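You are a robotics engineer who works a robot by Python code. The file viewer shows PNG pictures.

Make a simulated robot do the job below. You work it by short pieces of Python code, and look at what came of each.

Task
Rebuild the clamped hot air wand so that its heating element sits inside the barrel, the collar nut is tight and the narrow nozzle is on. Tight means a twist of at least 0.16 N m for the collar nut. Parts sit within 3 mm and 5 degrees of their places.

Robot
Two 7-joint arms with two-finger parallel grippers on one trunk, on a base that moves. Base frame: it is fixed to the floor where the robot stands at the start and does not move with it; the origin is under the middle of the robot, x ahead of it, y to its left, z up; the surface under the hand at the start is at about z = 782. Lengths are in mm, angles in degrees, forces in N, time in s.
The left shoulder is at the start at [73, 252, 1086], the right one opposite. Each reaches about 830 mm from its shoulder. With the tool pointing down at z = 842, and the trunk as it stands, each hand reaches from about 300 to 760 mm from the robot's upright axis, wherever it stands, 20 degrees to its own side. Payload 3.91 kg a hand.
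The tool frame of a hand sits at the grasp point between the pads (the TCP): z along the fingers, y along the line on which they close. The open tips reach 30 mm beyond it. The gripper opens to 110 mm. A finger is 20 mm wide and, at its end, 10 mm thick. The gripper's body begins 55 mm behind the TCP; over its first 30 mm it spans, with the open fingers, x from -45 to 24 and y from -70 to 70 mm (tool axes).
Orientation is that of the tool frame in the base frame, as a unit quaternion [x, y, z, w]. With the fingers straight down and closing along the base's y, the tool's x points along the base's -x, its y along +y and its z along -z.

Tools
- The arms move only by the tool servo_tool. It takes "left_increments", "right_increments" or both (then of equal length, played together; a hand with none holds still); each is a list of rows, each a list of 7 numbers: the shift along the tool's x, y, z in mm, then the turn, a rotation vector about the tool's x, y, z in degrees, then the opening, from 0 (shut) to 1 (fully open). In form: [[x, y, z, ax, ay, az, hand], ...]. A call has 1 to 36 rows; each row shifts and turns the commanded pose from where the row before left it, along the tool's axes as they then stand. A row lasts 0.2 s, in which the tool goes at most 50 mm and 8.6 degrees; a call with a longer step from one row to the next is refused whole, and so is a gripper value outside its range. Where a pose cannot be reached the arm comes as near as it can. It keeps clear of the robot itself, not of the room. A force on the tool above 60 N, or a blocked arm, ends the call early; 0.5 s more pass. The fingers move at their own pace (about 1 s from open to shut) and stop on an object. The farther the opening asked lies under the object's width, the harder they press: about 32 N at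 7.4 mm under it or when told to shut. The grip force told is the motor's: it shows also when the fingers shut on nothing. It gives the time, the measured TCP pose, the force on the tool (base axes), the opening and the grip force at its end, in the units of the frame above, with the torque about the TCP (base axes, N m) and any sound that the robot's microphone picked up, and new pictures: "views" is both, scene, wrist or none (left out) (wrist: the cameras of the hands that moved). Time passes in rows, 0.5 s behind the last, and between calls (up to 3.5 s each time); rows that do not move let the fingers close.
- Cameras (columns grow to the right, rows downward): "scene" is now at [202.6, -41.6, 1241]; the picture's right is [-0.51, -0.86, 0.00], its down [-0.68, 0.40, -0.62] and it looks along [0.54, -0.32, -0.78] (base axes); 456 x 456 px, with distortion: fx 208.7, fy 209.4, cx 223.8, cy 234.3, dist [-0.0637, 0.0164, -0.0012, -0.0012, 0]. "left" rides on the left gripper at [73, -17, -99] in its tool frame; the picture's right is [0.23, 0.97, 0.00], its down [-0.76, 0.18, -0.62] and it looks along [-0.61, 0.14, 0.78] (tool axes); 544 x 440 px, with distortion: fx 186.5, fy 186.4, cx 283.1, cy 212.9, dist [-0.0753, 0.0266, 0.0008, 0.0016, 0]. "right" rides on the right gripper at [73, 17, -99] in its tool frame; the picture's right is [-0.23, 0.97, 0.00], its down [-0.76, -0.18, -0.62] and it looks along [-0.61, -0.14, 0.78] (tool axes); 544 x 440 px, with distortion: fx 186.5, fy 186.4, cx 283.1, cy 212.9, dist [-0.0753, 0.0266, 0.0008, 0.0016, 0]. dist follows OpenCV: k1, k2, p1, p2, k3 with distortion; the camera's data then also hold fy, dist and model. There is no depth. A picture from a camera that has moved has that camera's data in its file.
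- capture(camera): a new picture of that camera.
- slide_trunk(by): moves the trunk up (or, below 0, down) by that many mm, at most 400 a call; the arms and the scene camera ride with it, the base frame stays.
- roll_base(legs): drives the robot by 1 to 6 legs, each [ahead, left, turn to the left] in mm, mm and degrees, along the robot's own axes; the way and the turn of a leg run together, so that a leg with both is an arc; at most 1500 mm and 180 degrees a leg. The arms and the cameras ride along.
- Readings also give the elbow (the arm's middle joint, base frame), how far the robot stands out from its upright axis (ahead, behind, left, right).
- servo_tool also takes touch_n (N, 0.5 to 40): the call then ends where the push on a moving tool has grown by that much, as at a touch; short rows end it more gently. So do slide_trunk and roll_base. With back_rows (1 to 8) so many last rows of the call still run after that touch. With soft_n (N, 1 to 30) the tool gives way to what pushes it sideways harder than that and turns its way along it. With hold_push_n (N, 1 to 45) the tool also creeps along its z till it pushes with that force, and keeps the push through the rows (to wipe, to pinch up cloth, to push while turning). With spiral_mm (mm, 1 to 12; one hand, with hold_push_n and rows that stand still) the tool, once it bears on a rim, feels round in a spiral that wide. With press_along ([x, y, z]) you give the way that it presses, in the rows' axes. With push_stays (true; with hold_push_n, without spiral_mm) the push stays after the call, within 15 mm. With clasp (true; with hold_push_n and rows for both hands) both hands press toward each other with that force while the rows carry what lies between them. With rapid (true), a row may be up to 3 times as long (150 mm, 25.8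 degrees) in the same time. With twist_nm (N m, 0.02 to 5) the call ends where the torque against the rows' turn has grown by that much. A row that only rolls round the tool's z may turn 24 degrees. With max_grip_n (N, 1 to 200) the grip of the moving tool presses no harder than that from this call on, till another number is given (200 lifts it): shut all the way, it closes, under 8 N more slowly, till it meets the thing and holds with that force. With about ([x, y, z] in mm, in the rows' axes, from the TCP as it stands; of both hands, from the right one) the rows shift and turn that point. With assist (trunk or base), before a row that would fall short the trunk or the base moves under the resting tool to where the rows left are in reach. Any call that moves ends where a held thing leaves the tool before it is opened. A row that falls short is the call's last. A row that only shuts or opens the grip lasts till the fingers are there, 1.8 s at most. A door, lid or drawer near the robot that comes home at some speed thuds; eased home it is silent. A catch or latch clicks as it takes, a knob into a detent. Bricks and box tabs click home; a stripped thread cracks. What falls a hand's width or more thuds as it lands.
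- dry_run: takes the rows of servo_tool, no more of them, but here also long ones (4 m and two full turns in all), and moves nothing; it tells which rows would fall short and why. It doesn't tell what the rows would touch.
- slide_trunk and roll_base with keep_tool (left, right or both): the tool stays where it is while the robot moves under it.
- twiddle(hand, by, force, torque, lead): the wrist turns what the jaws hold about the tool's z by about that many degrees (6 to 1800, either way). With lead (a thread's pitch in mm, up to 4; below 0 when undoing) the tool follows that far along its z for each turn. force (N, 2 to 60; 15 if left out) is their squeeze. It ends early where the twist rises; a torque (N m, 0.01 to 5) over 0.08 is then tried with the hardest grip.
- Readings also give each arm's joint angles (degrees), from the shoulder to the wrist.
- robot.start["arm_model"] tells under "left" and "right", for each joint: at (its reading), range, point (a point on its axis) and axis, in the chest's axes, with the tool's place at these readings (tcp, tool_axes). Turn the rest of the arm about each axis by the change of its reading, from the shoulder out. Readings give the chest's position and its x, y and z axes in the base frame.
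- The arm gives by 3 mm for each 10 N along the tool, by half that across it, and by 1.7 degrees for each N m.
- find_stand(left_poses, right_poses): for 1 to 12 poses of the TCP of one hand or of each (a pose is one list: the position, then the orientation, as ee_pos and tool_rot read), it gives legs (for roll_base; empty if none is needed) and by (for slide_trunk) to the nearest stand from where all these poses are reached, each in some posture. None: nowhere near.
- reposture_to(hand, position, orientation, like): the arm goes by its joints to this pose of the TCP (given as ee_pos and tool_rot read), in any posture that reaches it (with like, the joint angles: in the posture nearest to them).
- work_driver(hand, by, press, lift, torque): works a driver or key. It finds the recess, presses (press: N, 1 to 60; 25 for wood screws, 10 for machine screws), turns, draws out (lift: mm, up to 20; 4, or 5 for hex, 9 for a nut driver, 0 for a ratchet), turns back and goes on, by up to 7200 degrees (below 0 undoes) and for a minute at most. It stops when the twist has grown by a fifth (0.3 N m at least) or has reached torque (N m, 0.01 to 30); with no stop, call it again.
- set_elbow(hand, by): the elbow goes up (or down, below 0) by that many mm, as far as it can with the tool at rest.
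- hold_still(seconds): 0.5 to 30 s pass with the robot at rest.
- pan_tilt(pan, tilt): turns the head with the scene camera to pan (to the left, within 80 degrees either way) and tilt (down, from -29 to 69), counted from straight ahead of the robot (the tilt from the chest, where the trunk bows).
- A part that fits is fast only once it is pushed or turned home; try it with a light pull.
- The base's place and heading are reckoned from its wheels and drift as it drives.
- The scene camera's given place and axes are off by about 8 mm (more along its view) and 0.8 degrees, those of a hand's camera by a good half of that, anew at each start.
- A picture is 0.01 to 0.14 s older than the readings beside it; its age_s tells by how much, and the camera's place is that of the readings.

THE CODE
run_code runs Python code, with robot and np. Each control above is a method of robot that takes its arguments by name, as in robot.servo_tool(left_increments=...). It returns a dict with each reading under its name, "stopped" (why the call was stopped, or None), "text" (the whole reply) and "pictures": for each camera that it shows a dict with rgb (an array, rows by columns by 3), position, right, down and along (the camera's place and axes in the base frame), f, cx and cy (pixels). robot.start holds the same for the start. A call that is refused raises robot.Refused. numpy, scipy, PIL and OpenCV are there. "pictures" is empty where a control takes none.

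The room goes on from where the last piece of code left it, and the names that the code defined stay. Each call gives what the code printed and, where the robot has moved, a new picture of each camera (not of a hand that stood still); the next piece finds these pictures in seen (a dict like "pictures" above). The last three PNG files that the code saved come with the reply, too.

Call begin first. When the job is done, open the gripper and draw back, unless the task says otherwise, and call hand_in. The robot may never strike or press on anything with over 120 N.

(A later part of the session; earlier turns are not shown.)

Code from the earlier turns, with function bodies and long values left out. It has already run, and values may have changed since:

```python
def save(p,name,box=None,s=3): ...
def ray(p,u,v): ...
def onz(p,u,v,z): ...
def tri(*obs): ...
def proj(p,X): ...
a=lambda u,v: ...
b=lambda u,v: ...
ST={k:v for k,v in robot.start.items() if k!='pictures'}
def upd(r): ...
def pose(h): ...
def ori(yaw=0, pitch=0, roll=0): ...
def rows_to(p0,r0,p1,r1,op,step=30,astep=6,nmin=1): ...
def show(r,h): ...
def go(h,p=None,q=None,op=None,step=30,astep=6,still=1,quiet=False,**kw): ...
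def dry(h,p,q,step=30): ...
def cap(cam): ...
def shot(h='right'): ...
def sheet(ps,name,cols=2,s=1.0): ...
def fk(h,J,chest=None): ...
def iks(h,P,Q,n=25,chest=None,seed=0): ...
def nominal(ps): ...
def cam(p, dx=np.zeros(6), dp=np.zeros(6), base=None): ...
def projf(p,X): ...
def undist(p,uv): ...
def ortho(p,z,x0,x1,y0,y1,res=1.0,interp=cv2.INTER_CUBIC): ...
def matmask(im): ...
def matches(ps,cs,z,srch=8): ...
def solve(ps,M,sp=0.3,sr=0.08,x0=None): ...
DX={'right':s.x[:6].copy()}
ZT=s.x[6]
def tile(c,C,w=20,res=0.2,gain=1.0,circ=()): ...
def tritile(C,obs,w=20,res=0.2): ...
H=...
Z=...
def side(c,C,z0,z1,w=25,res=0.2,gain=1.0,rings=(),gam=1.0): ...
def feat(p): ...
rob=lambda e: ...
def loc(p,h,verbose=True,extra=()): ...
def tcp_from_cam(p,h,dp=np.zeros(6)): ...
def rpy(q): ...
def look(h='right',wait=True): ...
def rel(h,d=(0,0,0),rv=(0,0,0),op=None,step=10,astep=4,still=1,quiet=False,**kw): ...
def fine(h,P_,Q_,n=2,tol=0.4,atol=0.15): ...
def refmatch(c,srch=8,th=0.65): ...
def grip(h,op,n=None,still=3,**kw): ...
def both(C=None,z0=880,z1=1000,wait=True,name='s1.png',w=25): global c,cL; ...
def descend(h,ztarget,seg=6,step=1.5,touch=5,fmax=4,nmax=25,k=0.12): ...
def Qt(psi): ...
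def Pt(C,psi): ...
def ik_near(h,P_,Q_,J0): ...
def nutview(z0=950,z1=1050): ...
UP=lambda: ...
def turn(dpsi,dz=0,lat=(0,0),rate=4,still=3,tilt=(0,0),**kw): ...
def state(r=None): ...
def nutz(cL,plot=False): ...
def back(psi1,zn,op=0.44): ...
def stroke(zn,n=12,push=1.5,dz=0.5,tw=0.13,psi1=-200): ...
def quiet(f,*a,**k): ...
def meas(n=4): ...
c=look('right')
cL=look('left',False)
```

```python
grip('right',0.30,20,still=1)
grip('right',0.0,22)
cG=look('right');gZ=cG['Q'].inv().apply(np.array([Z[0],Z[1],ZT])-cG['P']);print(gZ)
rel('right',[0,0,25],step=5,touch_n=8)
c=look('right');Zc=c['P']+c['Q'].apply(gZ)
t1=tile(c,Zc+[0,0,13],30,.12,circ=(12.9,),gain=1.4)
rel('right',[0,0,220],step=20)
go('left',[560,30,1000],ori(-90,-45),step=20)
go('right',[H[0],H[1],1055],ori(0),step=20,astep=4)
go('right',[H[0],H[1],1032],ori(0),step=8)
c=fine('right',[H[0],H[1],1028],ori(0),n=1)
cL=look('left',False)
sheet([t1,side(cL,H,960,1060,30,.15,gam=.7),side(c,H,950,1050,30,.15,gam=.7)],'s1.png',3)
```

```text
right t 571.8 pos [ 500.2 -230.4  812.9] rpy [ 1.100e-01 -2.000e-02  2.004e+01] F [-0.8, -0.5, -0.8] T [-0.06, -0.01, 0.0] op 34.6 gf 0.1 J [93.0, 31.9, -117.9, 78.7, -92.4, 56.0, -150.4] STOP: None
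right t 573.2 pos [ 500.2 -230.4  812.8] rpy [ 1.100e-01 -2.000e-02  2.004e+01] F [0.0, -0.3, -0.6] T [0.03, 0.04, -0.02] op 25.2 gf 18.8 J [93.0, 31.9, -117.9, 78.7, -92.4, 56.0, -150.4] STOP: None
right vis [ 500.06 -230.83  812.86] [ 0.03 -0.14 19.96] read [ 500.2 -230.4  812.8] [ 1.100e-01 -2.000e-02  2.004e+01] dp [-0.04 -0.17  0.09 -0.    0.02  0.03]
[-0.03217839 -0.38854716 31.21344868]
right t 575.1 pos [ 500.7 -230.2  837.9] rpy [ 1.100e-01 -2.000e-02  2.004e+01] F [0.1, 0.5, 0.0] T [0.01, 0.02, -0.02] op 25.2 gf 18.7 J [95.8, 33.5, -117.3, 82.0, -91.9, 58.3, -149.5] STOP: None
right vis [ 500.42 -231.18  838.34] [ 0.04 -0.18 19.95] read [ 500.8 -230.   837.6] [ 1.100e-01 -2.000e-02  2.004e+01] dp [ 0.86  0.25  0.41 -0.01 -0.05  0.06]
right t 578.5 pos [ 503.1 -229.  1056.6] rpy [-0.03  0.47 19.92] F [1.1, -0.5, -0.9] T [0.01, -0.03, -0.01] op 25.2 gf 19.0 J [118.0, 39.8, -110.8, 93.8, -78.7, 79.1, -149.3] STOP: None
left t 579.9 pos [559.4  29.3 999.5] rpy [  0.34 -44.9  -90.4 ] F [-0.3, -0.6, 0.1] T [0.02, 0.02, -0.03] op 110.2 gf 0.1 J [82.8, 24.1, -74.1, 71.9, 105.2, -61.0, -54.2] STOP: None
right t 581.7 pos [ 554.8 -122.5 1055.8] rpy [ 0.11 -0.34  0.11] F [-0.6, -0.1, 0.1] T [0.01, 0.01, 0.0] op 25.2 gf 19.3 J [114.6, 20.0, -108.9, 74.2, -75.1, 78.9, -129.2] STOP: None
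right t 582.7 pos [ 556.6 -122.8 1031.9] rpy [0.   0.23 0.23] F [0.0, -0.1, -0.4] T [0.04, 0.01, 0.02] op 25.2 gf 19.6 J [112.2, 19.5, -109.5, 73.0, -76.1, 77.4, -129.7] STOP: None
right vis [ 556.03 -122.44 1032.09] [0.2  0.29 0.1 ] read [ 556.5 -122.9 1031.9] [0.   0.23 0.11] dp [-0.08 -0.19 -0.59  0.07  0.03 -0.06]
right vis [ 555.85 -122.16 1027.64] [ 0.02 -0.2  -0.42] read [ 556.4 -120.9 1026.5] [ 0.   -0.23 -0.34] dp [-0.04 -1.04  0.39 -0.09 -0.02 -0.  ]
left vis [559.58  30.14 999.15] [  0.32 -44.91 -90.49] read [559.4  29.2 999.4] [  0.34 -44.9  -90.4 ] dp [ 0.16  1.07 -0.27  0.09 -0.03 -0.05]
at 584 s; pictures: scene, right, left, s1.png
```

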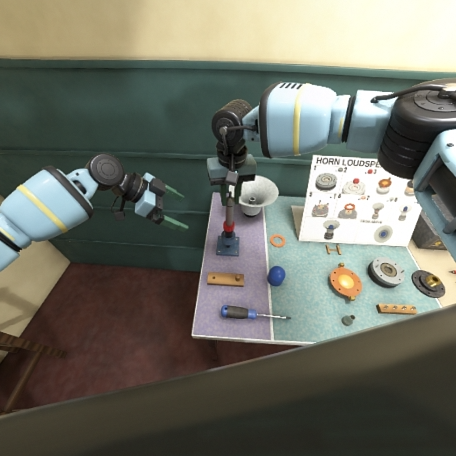

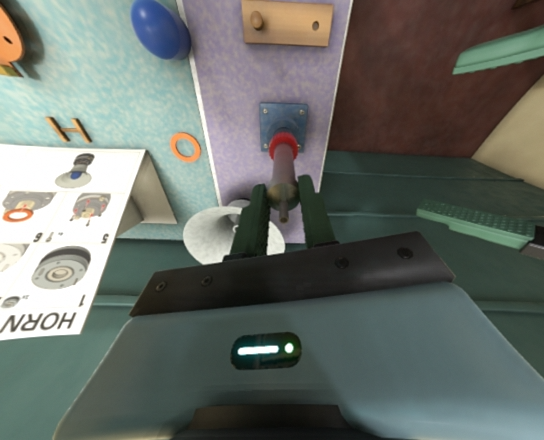

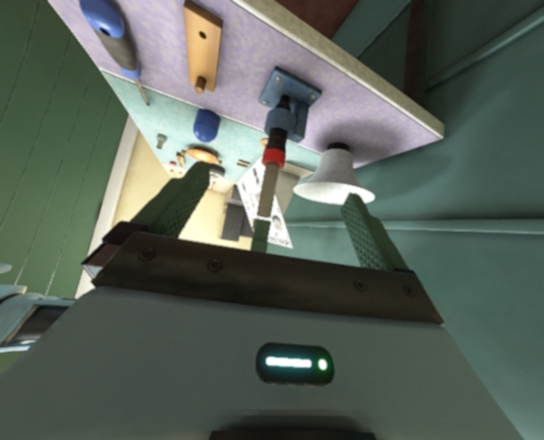

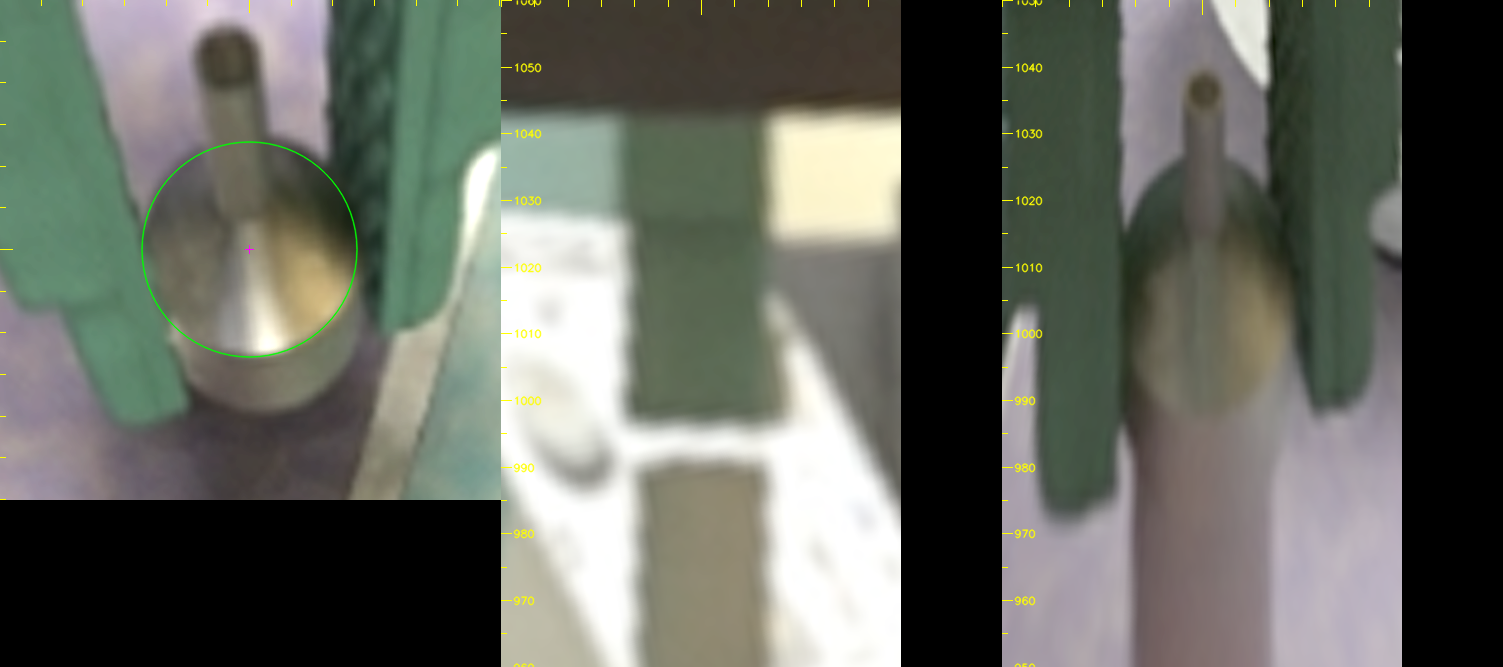

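```python
rel('right',[0.3,0.3,-2],step=1,quiet=True)
both(z0=950,z1=1050,w=30,name='s0.png')
r=rel('right',[0,0,-16],step=0.7,touch_n=4,still=0)
upd(robot.hold_still(seconds=0.6));print(ST['right_contact_force'],ST['right_wrist_torque'])
both(z0=950,z1=1050,w=30)
```

```text
right vis [ 555.62 -122.36 1026.75] [ 0.06 -0.22 -0.4 ] read [ 556.3 -122.9 1026. ] [ 0.   -0.23 -0.34] dp [-0.13  0.06  0.08  0.06  0.06 -0.05]
left vis [559.5   30.16 999.16] [  0.35 -44.93 -90.5 ] read [559.4  29.2 999.4] [  0.34 -44.9  -90.4 ] dp [ 0.05  1.09 -0.31  0.07 -0.05 -0.04]
right t 588.4 pos [ 554.6 -122.  1020.5] rpy [ 0.   -0.23 -0.34] F [-0.1, 0.5, 1.3] T [-0.01, 0.02, -0.02] op 25.2 gf 19.5 J [111.4, 19.6, -109.9, 73.6, -77.2, 76.2, -128.6] STOP: stopped in row 11 (right hand): the force on the tool changed by as much as was asked; the commanded pose now lies on the row's line, as far along as the tool got
[-0.7, -0.2, 0.5] [0.01, -0.01, 0.0]
right vis [ 555.63 -123.35 1021.74] [ 0.08 -0.22 -0.4 ] read [ 556.8 -123.1 1022.5] [ 0.12 -0.34 -0.34] dp [-0.2  -0.27  0.19  0.02 -0.01 -0.03]
left vis [559.58  30.24 999.23] [  0.37 -44.92 -90.52] read [559.4  29.4 999.5] [  0.34 -44.9  -90.4 ] dp [ 0.14  1.08 -0.32  0.08 -0.05 -0.06]
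at 589 s; pictures: scene, right, s0.png, s1.png
```

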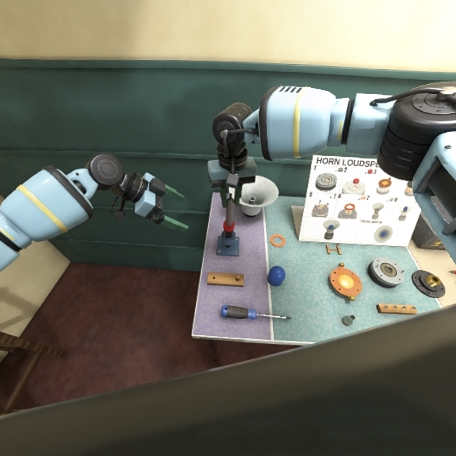

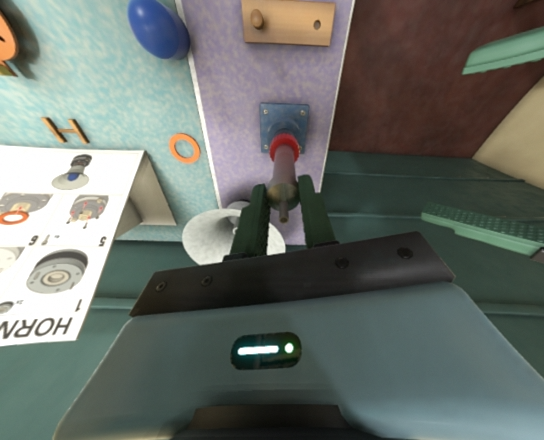

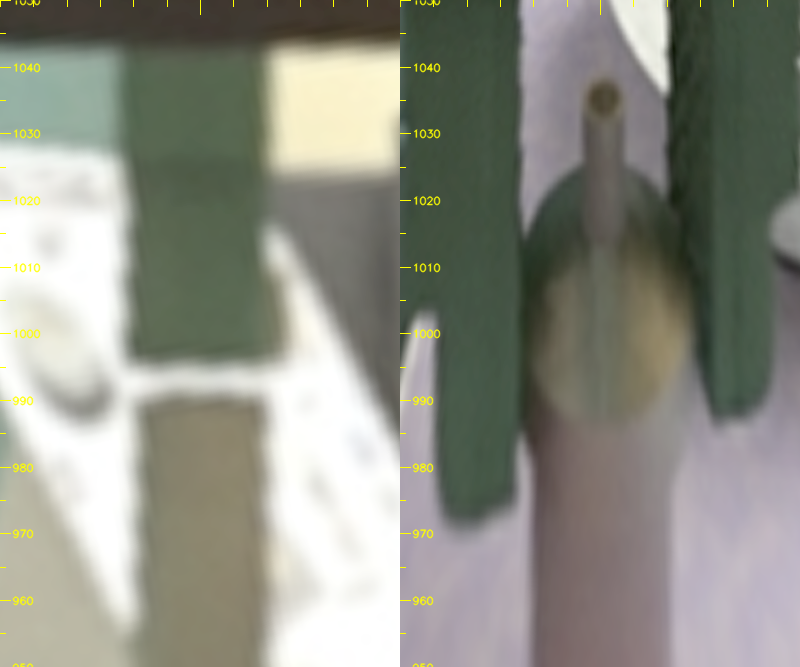

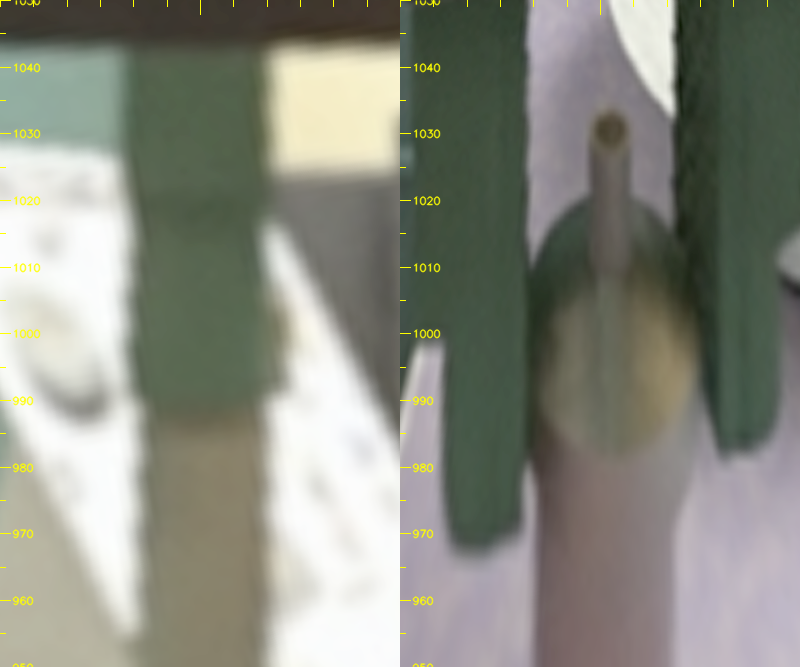

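```python
rel('right',[0,0,2],step=1,quiet=True)
rel('right',[0.6,0.9,0],step=1,quiet=True)
both(z0=950,z1=1050,w=30)
```

```text
right vis [ 556.61 -121.99 1022.61] [ 0.  -0.2 -0.4] read [ 556.3 -121.4 1022.9] [ 0.   -0.23 -0.34] dp [-0.09 -0.56  0.45 -0.01  0.02  0.03]
left vis [559.61  30.25 999.17] [  0.33 -44.93 -90.49] read [559.4  29.3 999.4] [  0.34 -44.9  -90.4 ] dp [ 0.17  1.18 -0.28  0.07 -0.04 -0.04]
at 592 s; pictures: scene, s1.png
```

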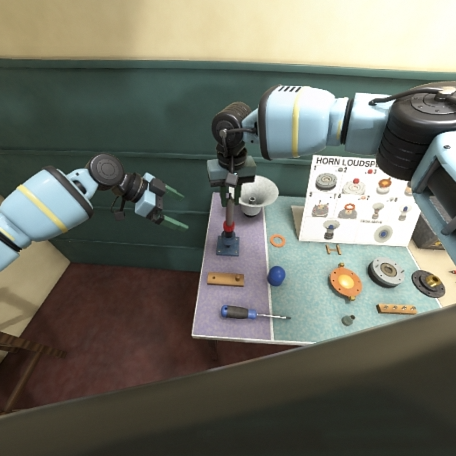

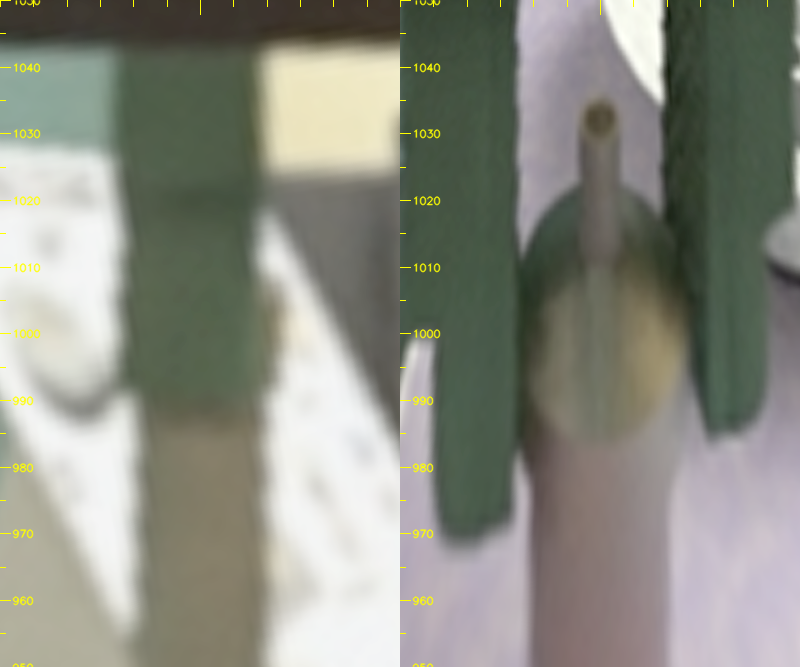

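```python
r=rel('right',[0,0,-15],step=0.6,touch_n=5,still=0)
upd(robot.hold_still(seconds=0.6));print(ST['right_contact_force'],ST['right_wrist_torque'])
both(z0=950,z1=1050,w=30)
```

```text
right t 596.4 pos [ 557.  -121.6 1015. ] rpy [ 0.   -0.23 -0.34] F [-0.2, -0.3, -0.8] T [0.02, 0.0, 0.02] op 25.2 gf 18.6 J [110.6, 19.4, -109.9, 73.2, -77.7, 75.7, -128.7] STOP: stopped in row 21 (right hand): the force on the tool changed by as much as was asked; the commanded pose now lies on the row's line, as far along as the tool got
[0.7, -0.4, -1.3] [0.0, 0.0, 0.0]
right vis [ 556.29 -121.95 1014.35] [ 0.03 -0.24 -0.4 ] read [ 557.1 -121.6 1015. ] [ 0.12 -0.23 -0.34] dp [ 0.52 -0.49  0.35 -0.05 -0.02  0.06]
left vis [559.57  30.22 999.26] [  0.35 -44.92 -90.49] read [559.4  29.3 999.5] [  0.24 -44.82 -90.36] dp [ 0.11  1.15 -0.28  0.08 -0.04 -0.04]
at 598 s; pictures: scene, right, s1.png
```

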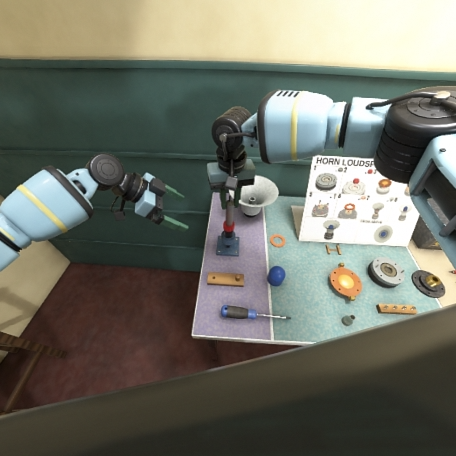

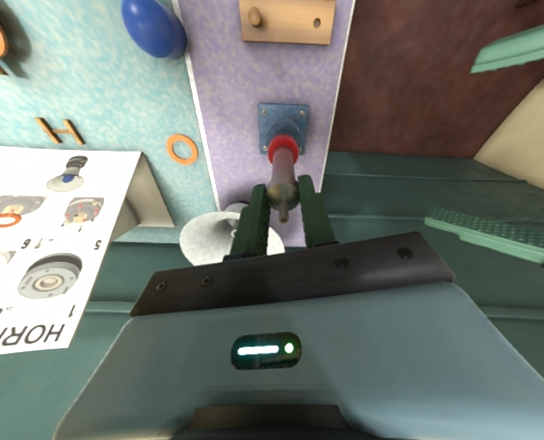

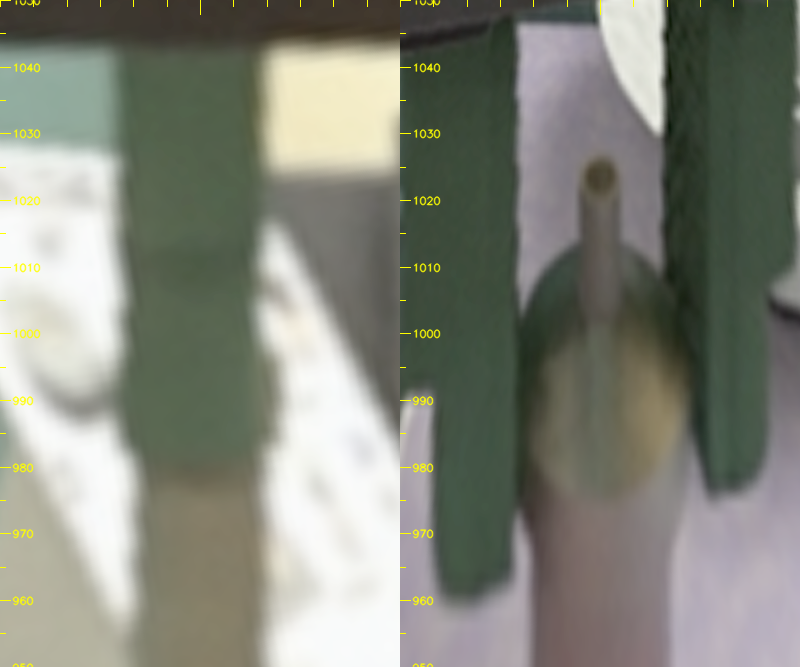

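```python
def extra(): return [l for l in ST['text'].split('\n') if not l.startswith(('clock','left','right','trunk','robot x','stands','chest','head'))]
for k in range(14):
    r=rel('right',[0,0,-1],step=0.5,still=3,quiet=True)
    print(r['right_ee_pos'],r['right_mean force'],r['right_wrist_torque'],r['right_opening'],extra())
    if r['right_mean force'][2]>18: break
both(z0=950,z1=1050,w=30)
```

```text
[556.4, -119.9, 1014.6] [-0.09, -0.39, 2.81] [-0.03, 0.03, 0.02] 25.2 []
[556.5, -119.9, 1014.6] [-0.3, -0.99, 4.23] [-0.04, 0.0, -0.01] 25.2 []
[556.4, -119.9, 1014.4] [-0.47, -0.9, 6.13] [-0.02, 0.02, 0.0] 25.2 []
[556.9, -120.0, 1012.5] [-0.41, -1.14, 7.0] [-0.09, 0.04, 0.01] 25.2 []
[557.0, -120.9, 1013.3] [-0.42, -1.06, 8.23] [-0.04, 0.05, 0.0] 25.2 []
[557.0, -120.9, 1013.3] [-0.59, -0.67, 8.6] [-0.06, 0.02, 0.01] 25.2 []
[557.1, -121.3, 1011.7] [-0.02, -0.9, 9.62] [-0.05, 0.06, -0.01] 25.1 []
[556.5, -121.6, 1011.6] [-1.09, -1.46, 11.57] [-0.05, 0.04, -0.04] 25.2 []
[557.4, -120.3, 1009.1] [-0.83, -1.17, 8.84] [-0.01, 0.06, 0.0] 25.2 []
[556.4, -121.4, 1007.6] [-0.54, -1.24, 8.65] [-0.02, 0.04, 0.02] 25.2 ['heard: snap']
[557.8, -122.6, 1006.1] [-0.55, -1.4, 9.75] [-0.05, 0.02, 0.02] 25.2 []
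[558.0, -122.5, 1006.1] [-1.52, -1.62, 11.48] [-0.08, 0.02, 0.02] 25.2 []
[558.0, -122.4, 1006.1] [-0.67, -1.23, 11.06] [-0.06, 0.03, 0.03] 25.2 []
[557.5, -122.8, 1005.9] [-0.38, -1.03, 14.62] [-0.04, -0.04, 0.0] 25.2 []
right vis [ 556.57 -121.77 1007.61] [ 0.12 -0.6  -0.48] read [ 557.5 -122.8 1005.9] [ 0.   -0.46 -0.34] dp [ 0.2  -0.04  0.47  0.   -0.    0.05]
left vis [558.85  30.28 999.26] [  0.39 -44.99 -90.56] read [559.8  30.4 999.7] [  0.55 -44.9  -90.49] dp [-0.14  0.54  0.27  0.01 -0.06 -0.15]
at 614 s; pictures: scene, right, s1.png
```

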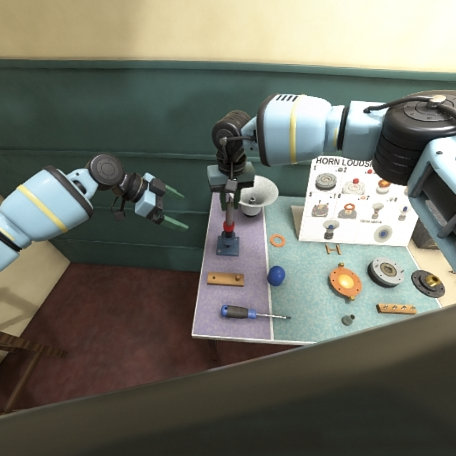

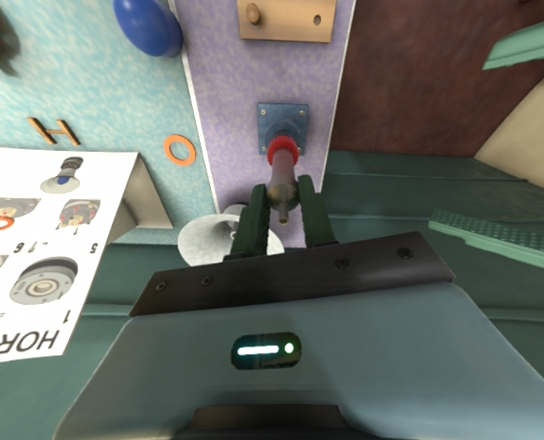

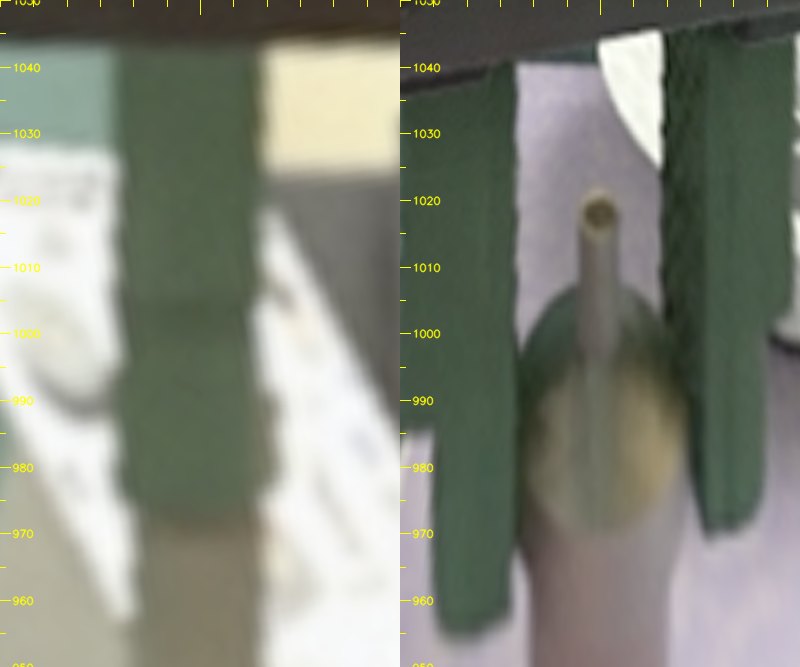

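```python
for k in range(2):
    r=rel('right',[0,0,-1],step=0.5,still=3,quiet=True)
    print(r['right_ee_pos'],r['right_mean force'],r['right_opening'],extra())
both(z0=950,z1=1050,w=30,name='s0.png')
for k in range(14):
    r=rel('right',[0,0,1],step=0.5,still=3,quiet=True)
    print(r['right_ee_pos'],r['right_mean force'],r['right_opening'],extra())
    if r['right_mean force'][2]<-2.5: break
r=rel('right',[0,0,-3],step=0.5,still=3)
grip('right',0.45)
rel('right',[0,0,60],step=6,touch_n=6)
both(z0=870,z1=1040,w=30)
```

```text
[557.8, -122.5, 1005.9] [-1.07, -1.76, 16.58] 25.2 []
[556.4, -121.2, 1005.2] [-0.84, -1.54, 13.81] 25.2 []
right vis [ 557.01 -121.16 1005.03] [ 0.06 -0.49 -0.45] read [ 556.5 -121.2 1005.2] [ 0.   -0.34 -0.34] dp [ 0.33 -0.67 -0.08 -0.   -0.02 -0.1 ]
left vis [558.91  30.3  999.66] [  0.43 -44.96 -90.58] read [559.4  30.8 999.6] [  0.55 -44.9  -90.49] dp [-0.22  0.45  0.32  0.03 -0.06 -0.15]
[556.5, -121.2, 1005.2] [-0.77, -1.37, 13.51] 25.2 []
[556.5, -121.5, 1005.2] [-0.43, 0.42, 8.47] 25.2 []
[556.2, -121.5, 1005.2] [1.64, 0.42, 6.29] 25.2 []
[556.4, -121.6, 1005.2] [0.39, 0.64, 4.9] 25.2 []
[556.4, -121.7, 1005.2] [0.69, 1.13, 2.98] 25.2 []
[556.6, -122.2, 1005.2] [0.19, 0.13, 1.89] 25.2 []
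[556.7, -122.2, 1005.2] [-0.22, -0.39, -0.17] 25.2 []
[556.7, -122.2, 1005.3] [-0.02, 0.01, -3.25] 25.2 []
right t 627.1 pos [ 557.1 -121.7 1005.2] rpy [ 0.23 -0.34 -0.34] F [-0.4, 0.5, 2.9] T [0.06, -0.06, -0.01] op 25.2 gf 18.2 J [109.5, 19.3, -109.9, 72.9, -78.5, 74.9, -128.7] STOP: None
right t 628.9 pos [ 557.  -121.7 1005.2] rpy [ 0.23 -0.34 -0.34] F [0.2, 0.7, -1.2] T [-0.01, 0.03, 0.01] op 49.8 gf 0.1 J [109.5, 19.3, -109.9, 73.0, -78.6, 74.8, -128.6] STOP: None
right t 631.7 pos [ 558.2 -120.5 1062.1] rpy [-0.34 -0.34 -0.34] F [0.0, -0.8, 0.0] T [-0.02, 0.01, 0.02] op 49.8 gf 0.0 J [114.2, 19.6, -107.3, 73.2, -76.0, 80.6, -128.8] STOP: None
right vis [ 556.59 -120.71 1061.87] [-0.29 -0.33 -0.36] read [ 558.3 -120.5 1062. ] [-0.34 -0.34 -0.34] dp [ 0.17 -0.34  0.26 -0.04  0.01  0.04]
left vis [559.63  30.45 998.66] [  0.36 -45.02 -90.53] read [560.2  30.7 999.2] [  0.24 -44.97 -90.36] dp [ 0.02  0.32  0.29 -0.06 -0.03 -0.01]
at 632 s; pictures: scene, right, s0.png, s1.png
```

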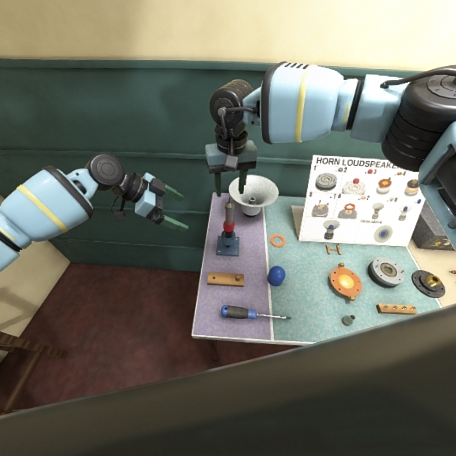

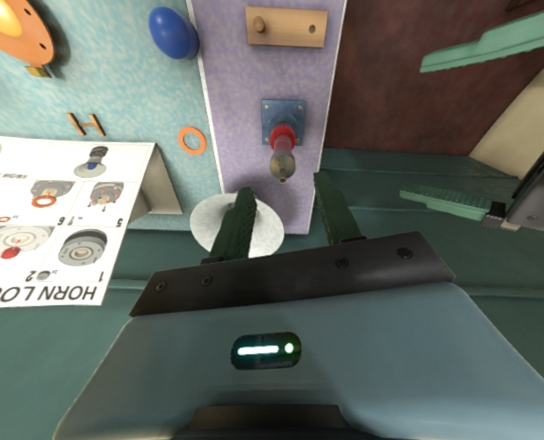

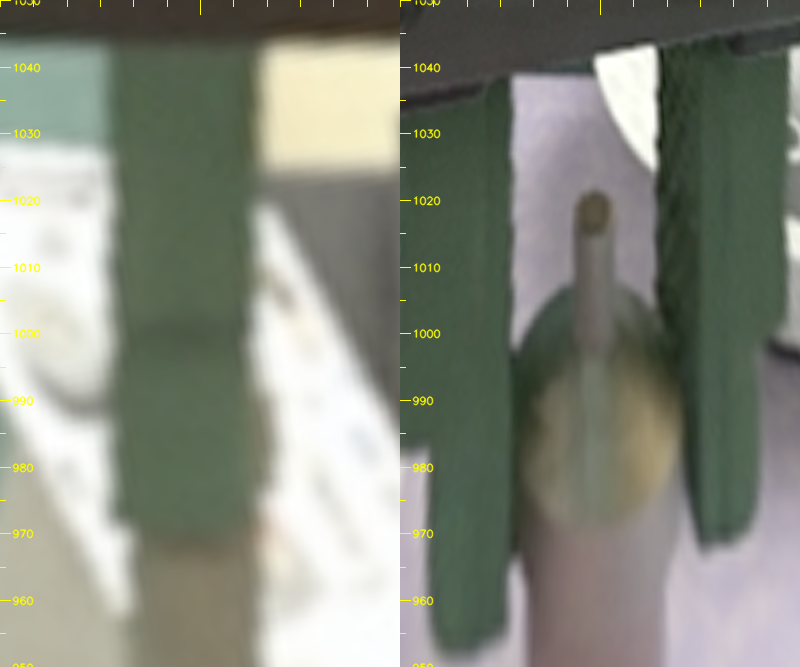

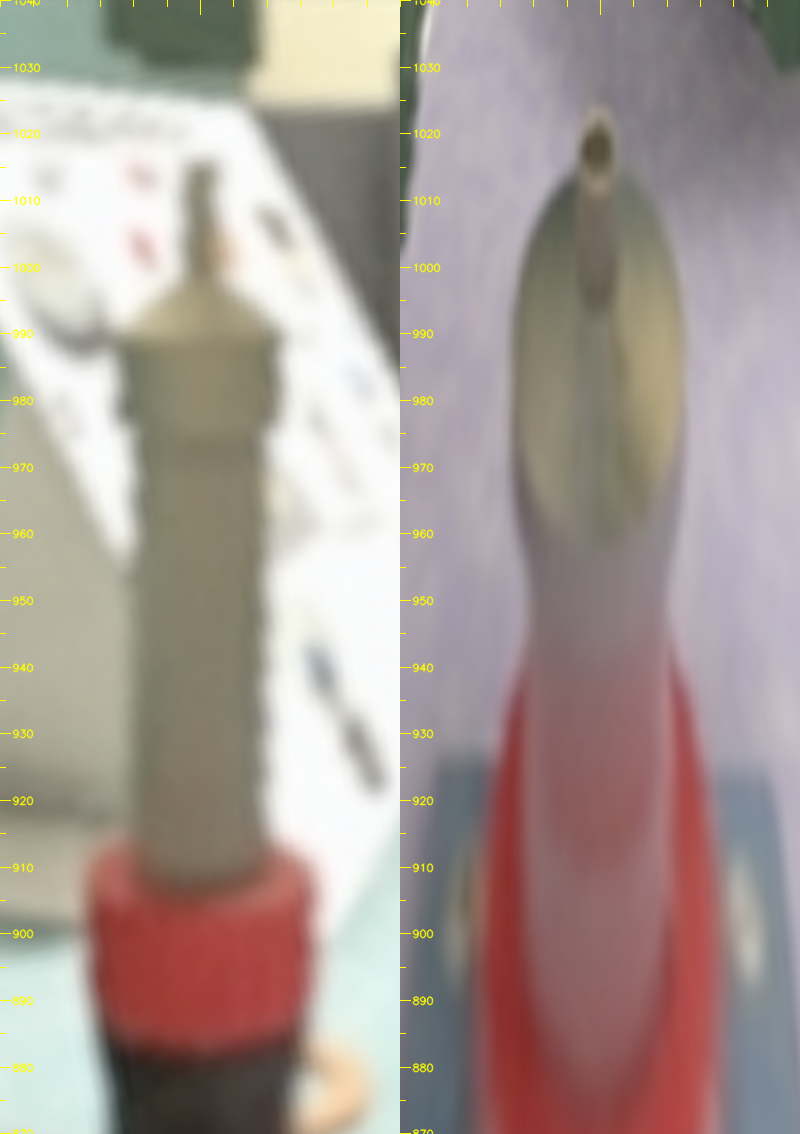

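```python
go('left',[520,180,1100],ori(-90,-30))
rel('right',[0,0,60],step=15)
go('right',[420,-280,1170],ori(0),op=1.0)
upd(robot.hold_still(seconds=2))
c=look('right')
c0=cam(robot.start['pictures']['right'],DX['right'])
sheet([tile(c0,[470,-330,ZT],330,1.0),tile(c,[470,-330,ZT],330,1.0)],'s1.png',2)
p=cap('scene');save(p,'s2.png',(180,160,400,350),4)
```

```text
left t 634.2 pos [ 519.9  178.4 1099.7] rpy [ -0.11 -29.9  -89.89] F [0.1, -0.9, 0.6] T [-0.02, 0.0, -0.03] op 110.2 gf 0.1 J [94.3, 43.8, -73.3, 89.2, 105.2, -79.8, -45.9] STOP: None
right t 635.5 pos [ 558.1 -119.9 1120.8] rpy [-0.34 -0.34 -0.34] F [-0.4, -0.6, 0.0] T [-0.02, -0.01, -0.01] op 49.8 gf 0.1 J [118.4, 19.0, -104.4, 70.7, -73.3, 86.7, -130.4] STOP: None
right t 637.7 pos [ 420.  -282.4 1169.7] rpy [0.12 0.34 0.46] F [-0.6, -0.3, -0.3] T [0.0, 0.03, -0.02] op 109.9 gf 0.2 J [130.9, 55.5, -104.9, 109.8, -71.9, 93.1, -127.7] STOP: None
right vis [ 419.93 -282.66 1169.48] [0.13 0.21 0.35] read [ 419.8 -282.6 1169.8] [0.12 0.34 0.46] dp [ 0.81 -0.31 -1.32  0.03 -0.06 -0.04]
at 640 s; pictures: scene, right, left, s1.png, s2.png
```

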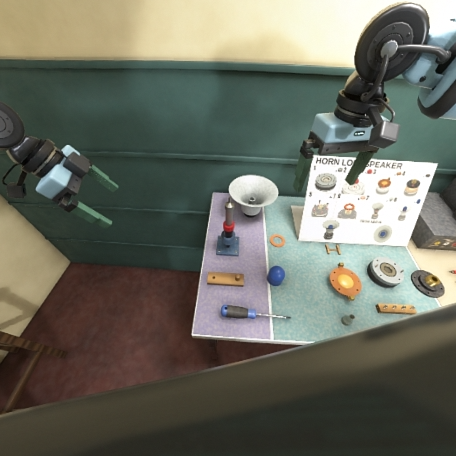

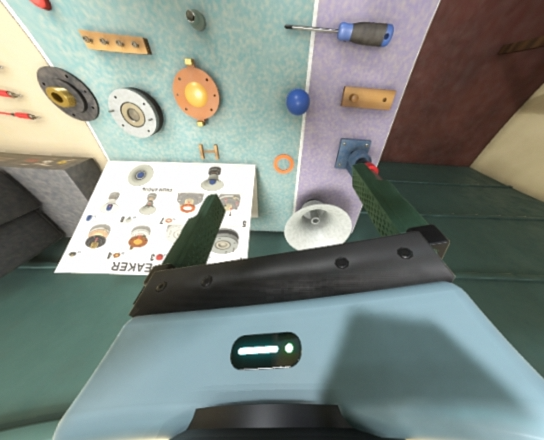

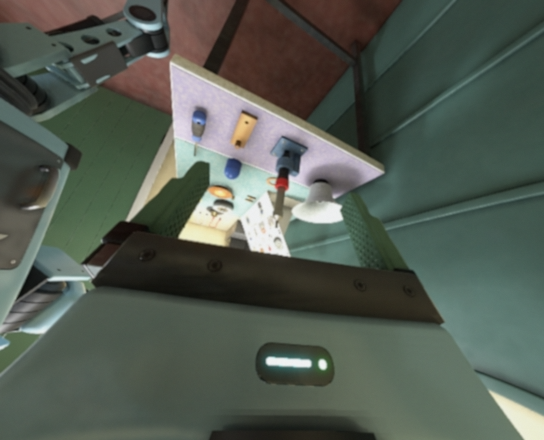

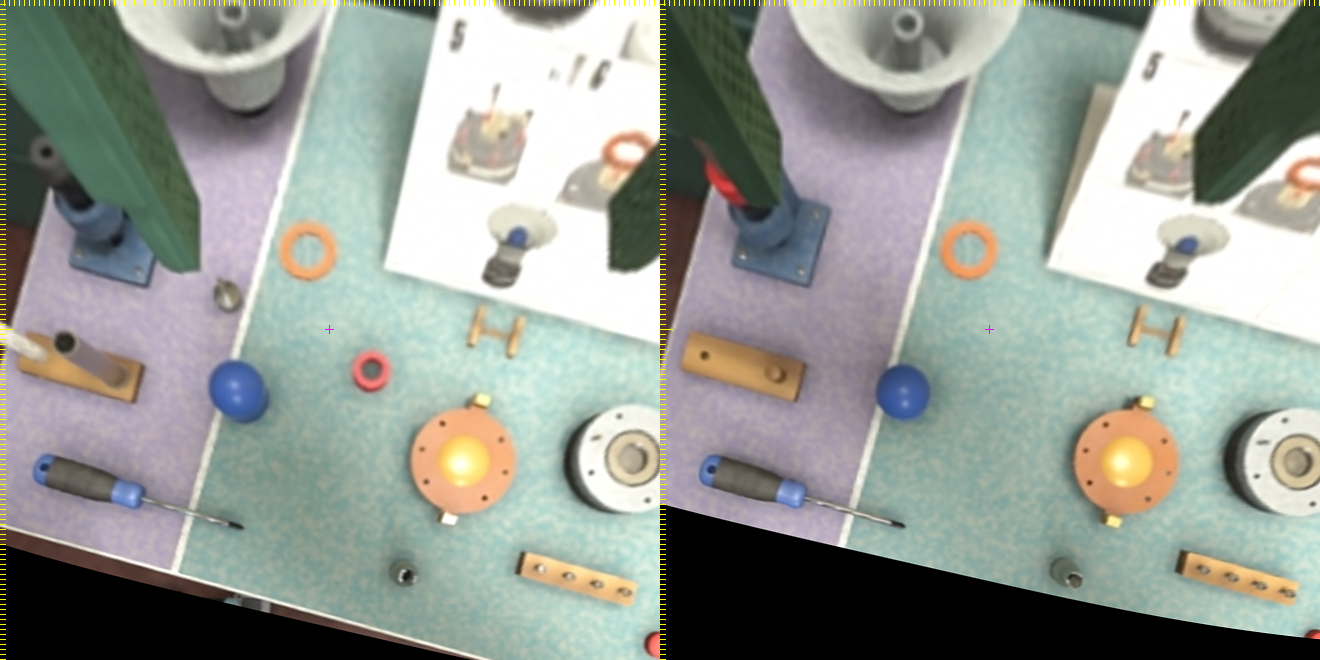

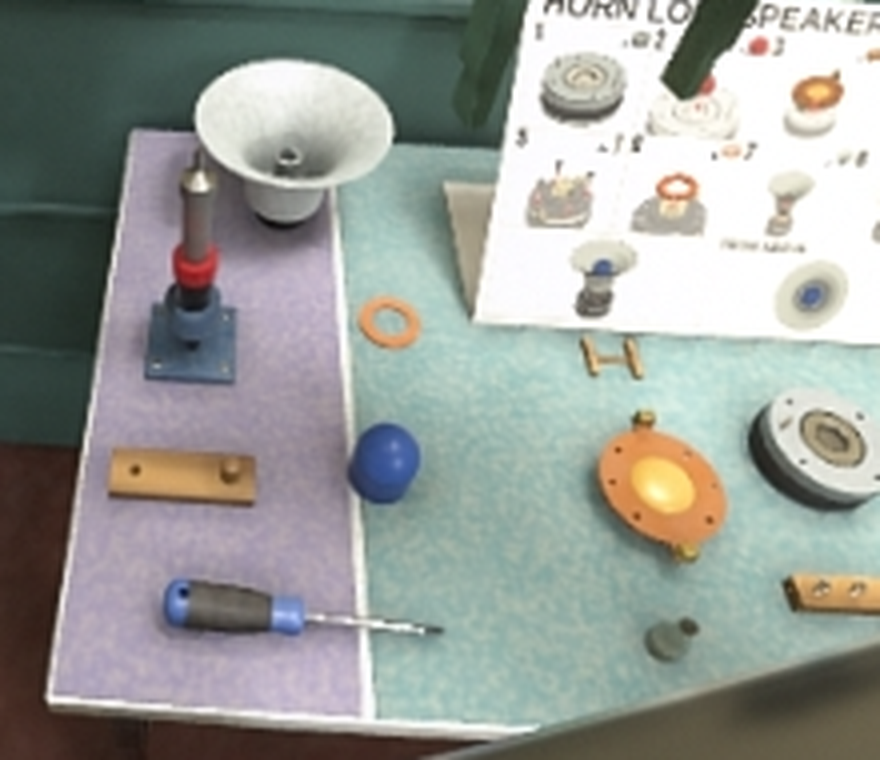

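Request:
hand_in()

```text
Handed in.
```

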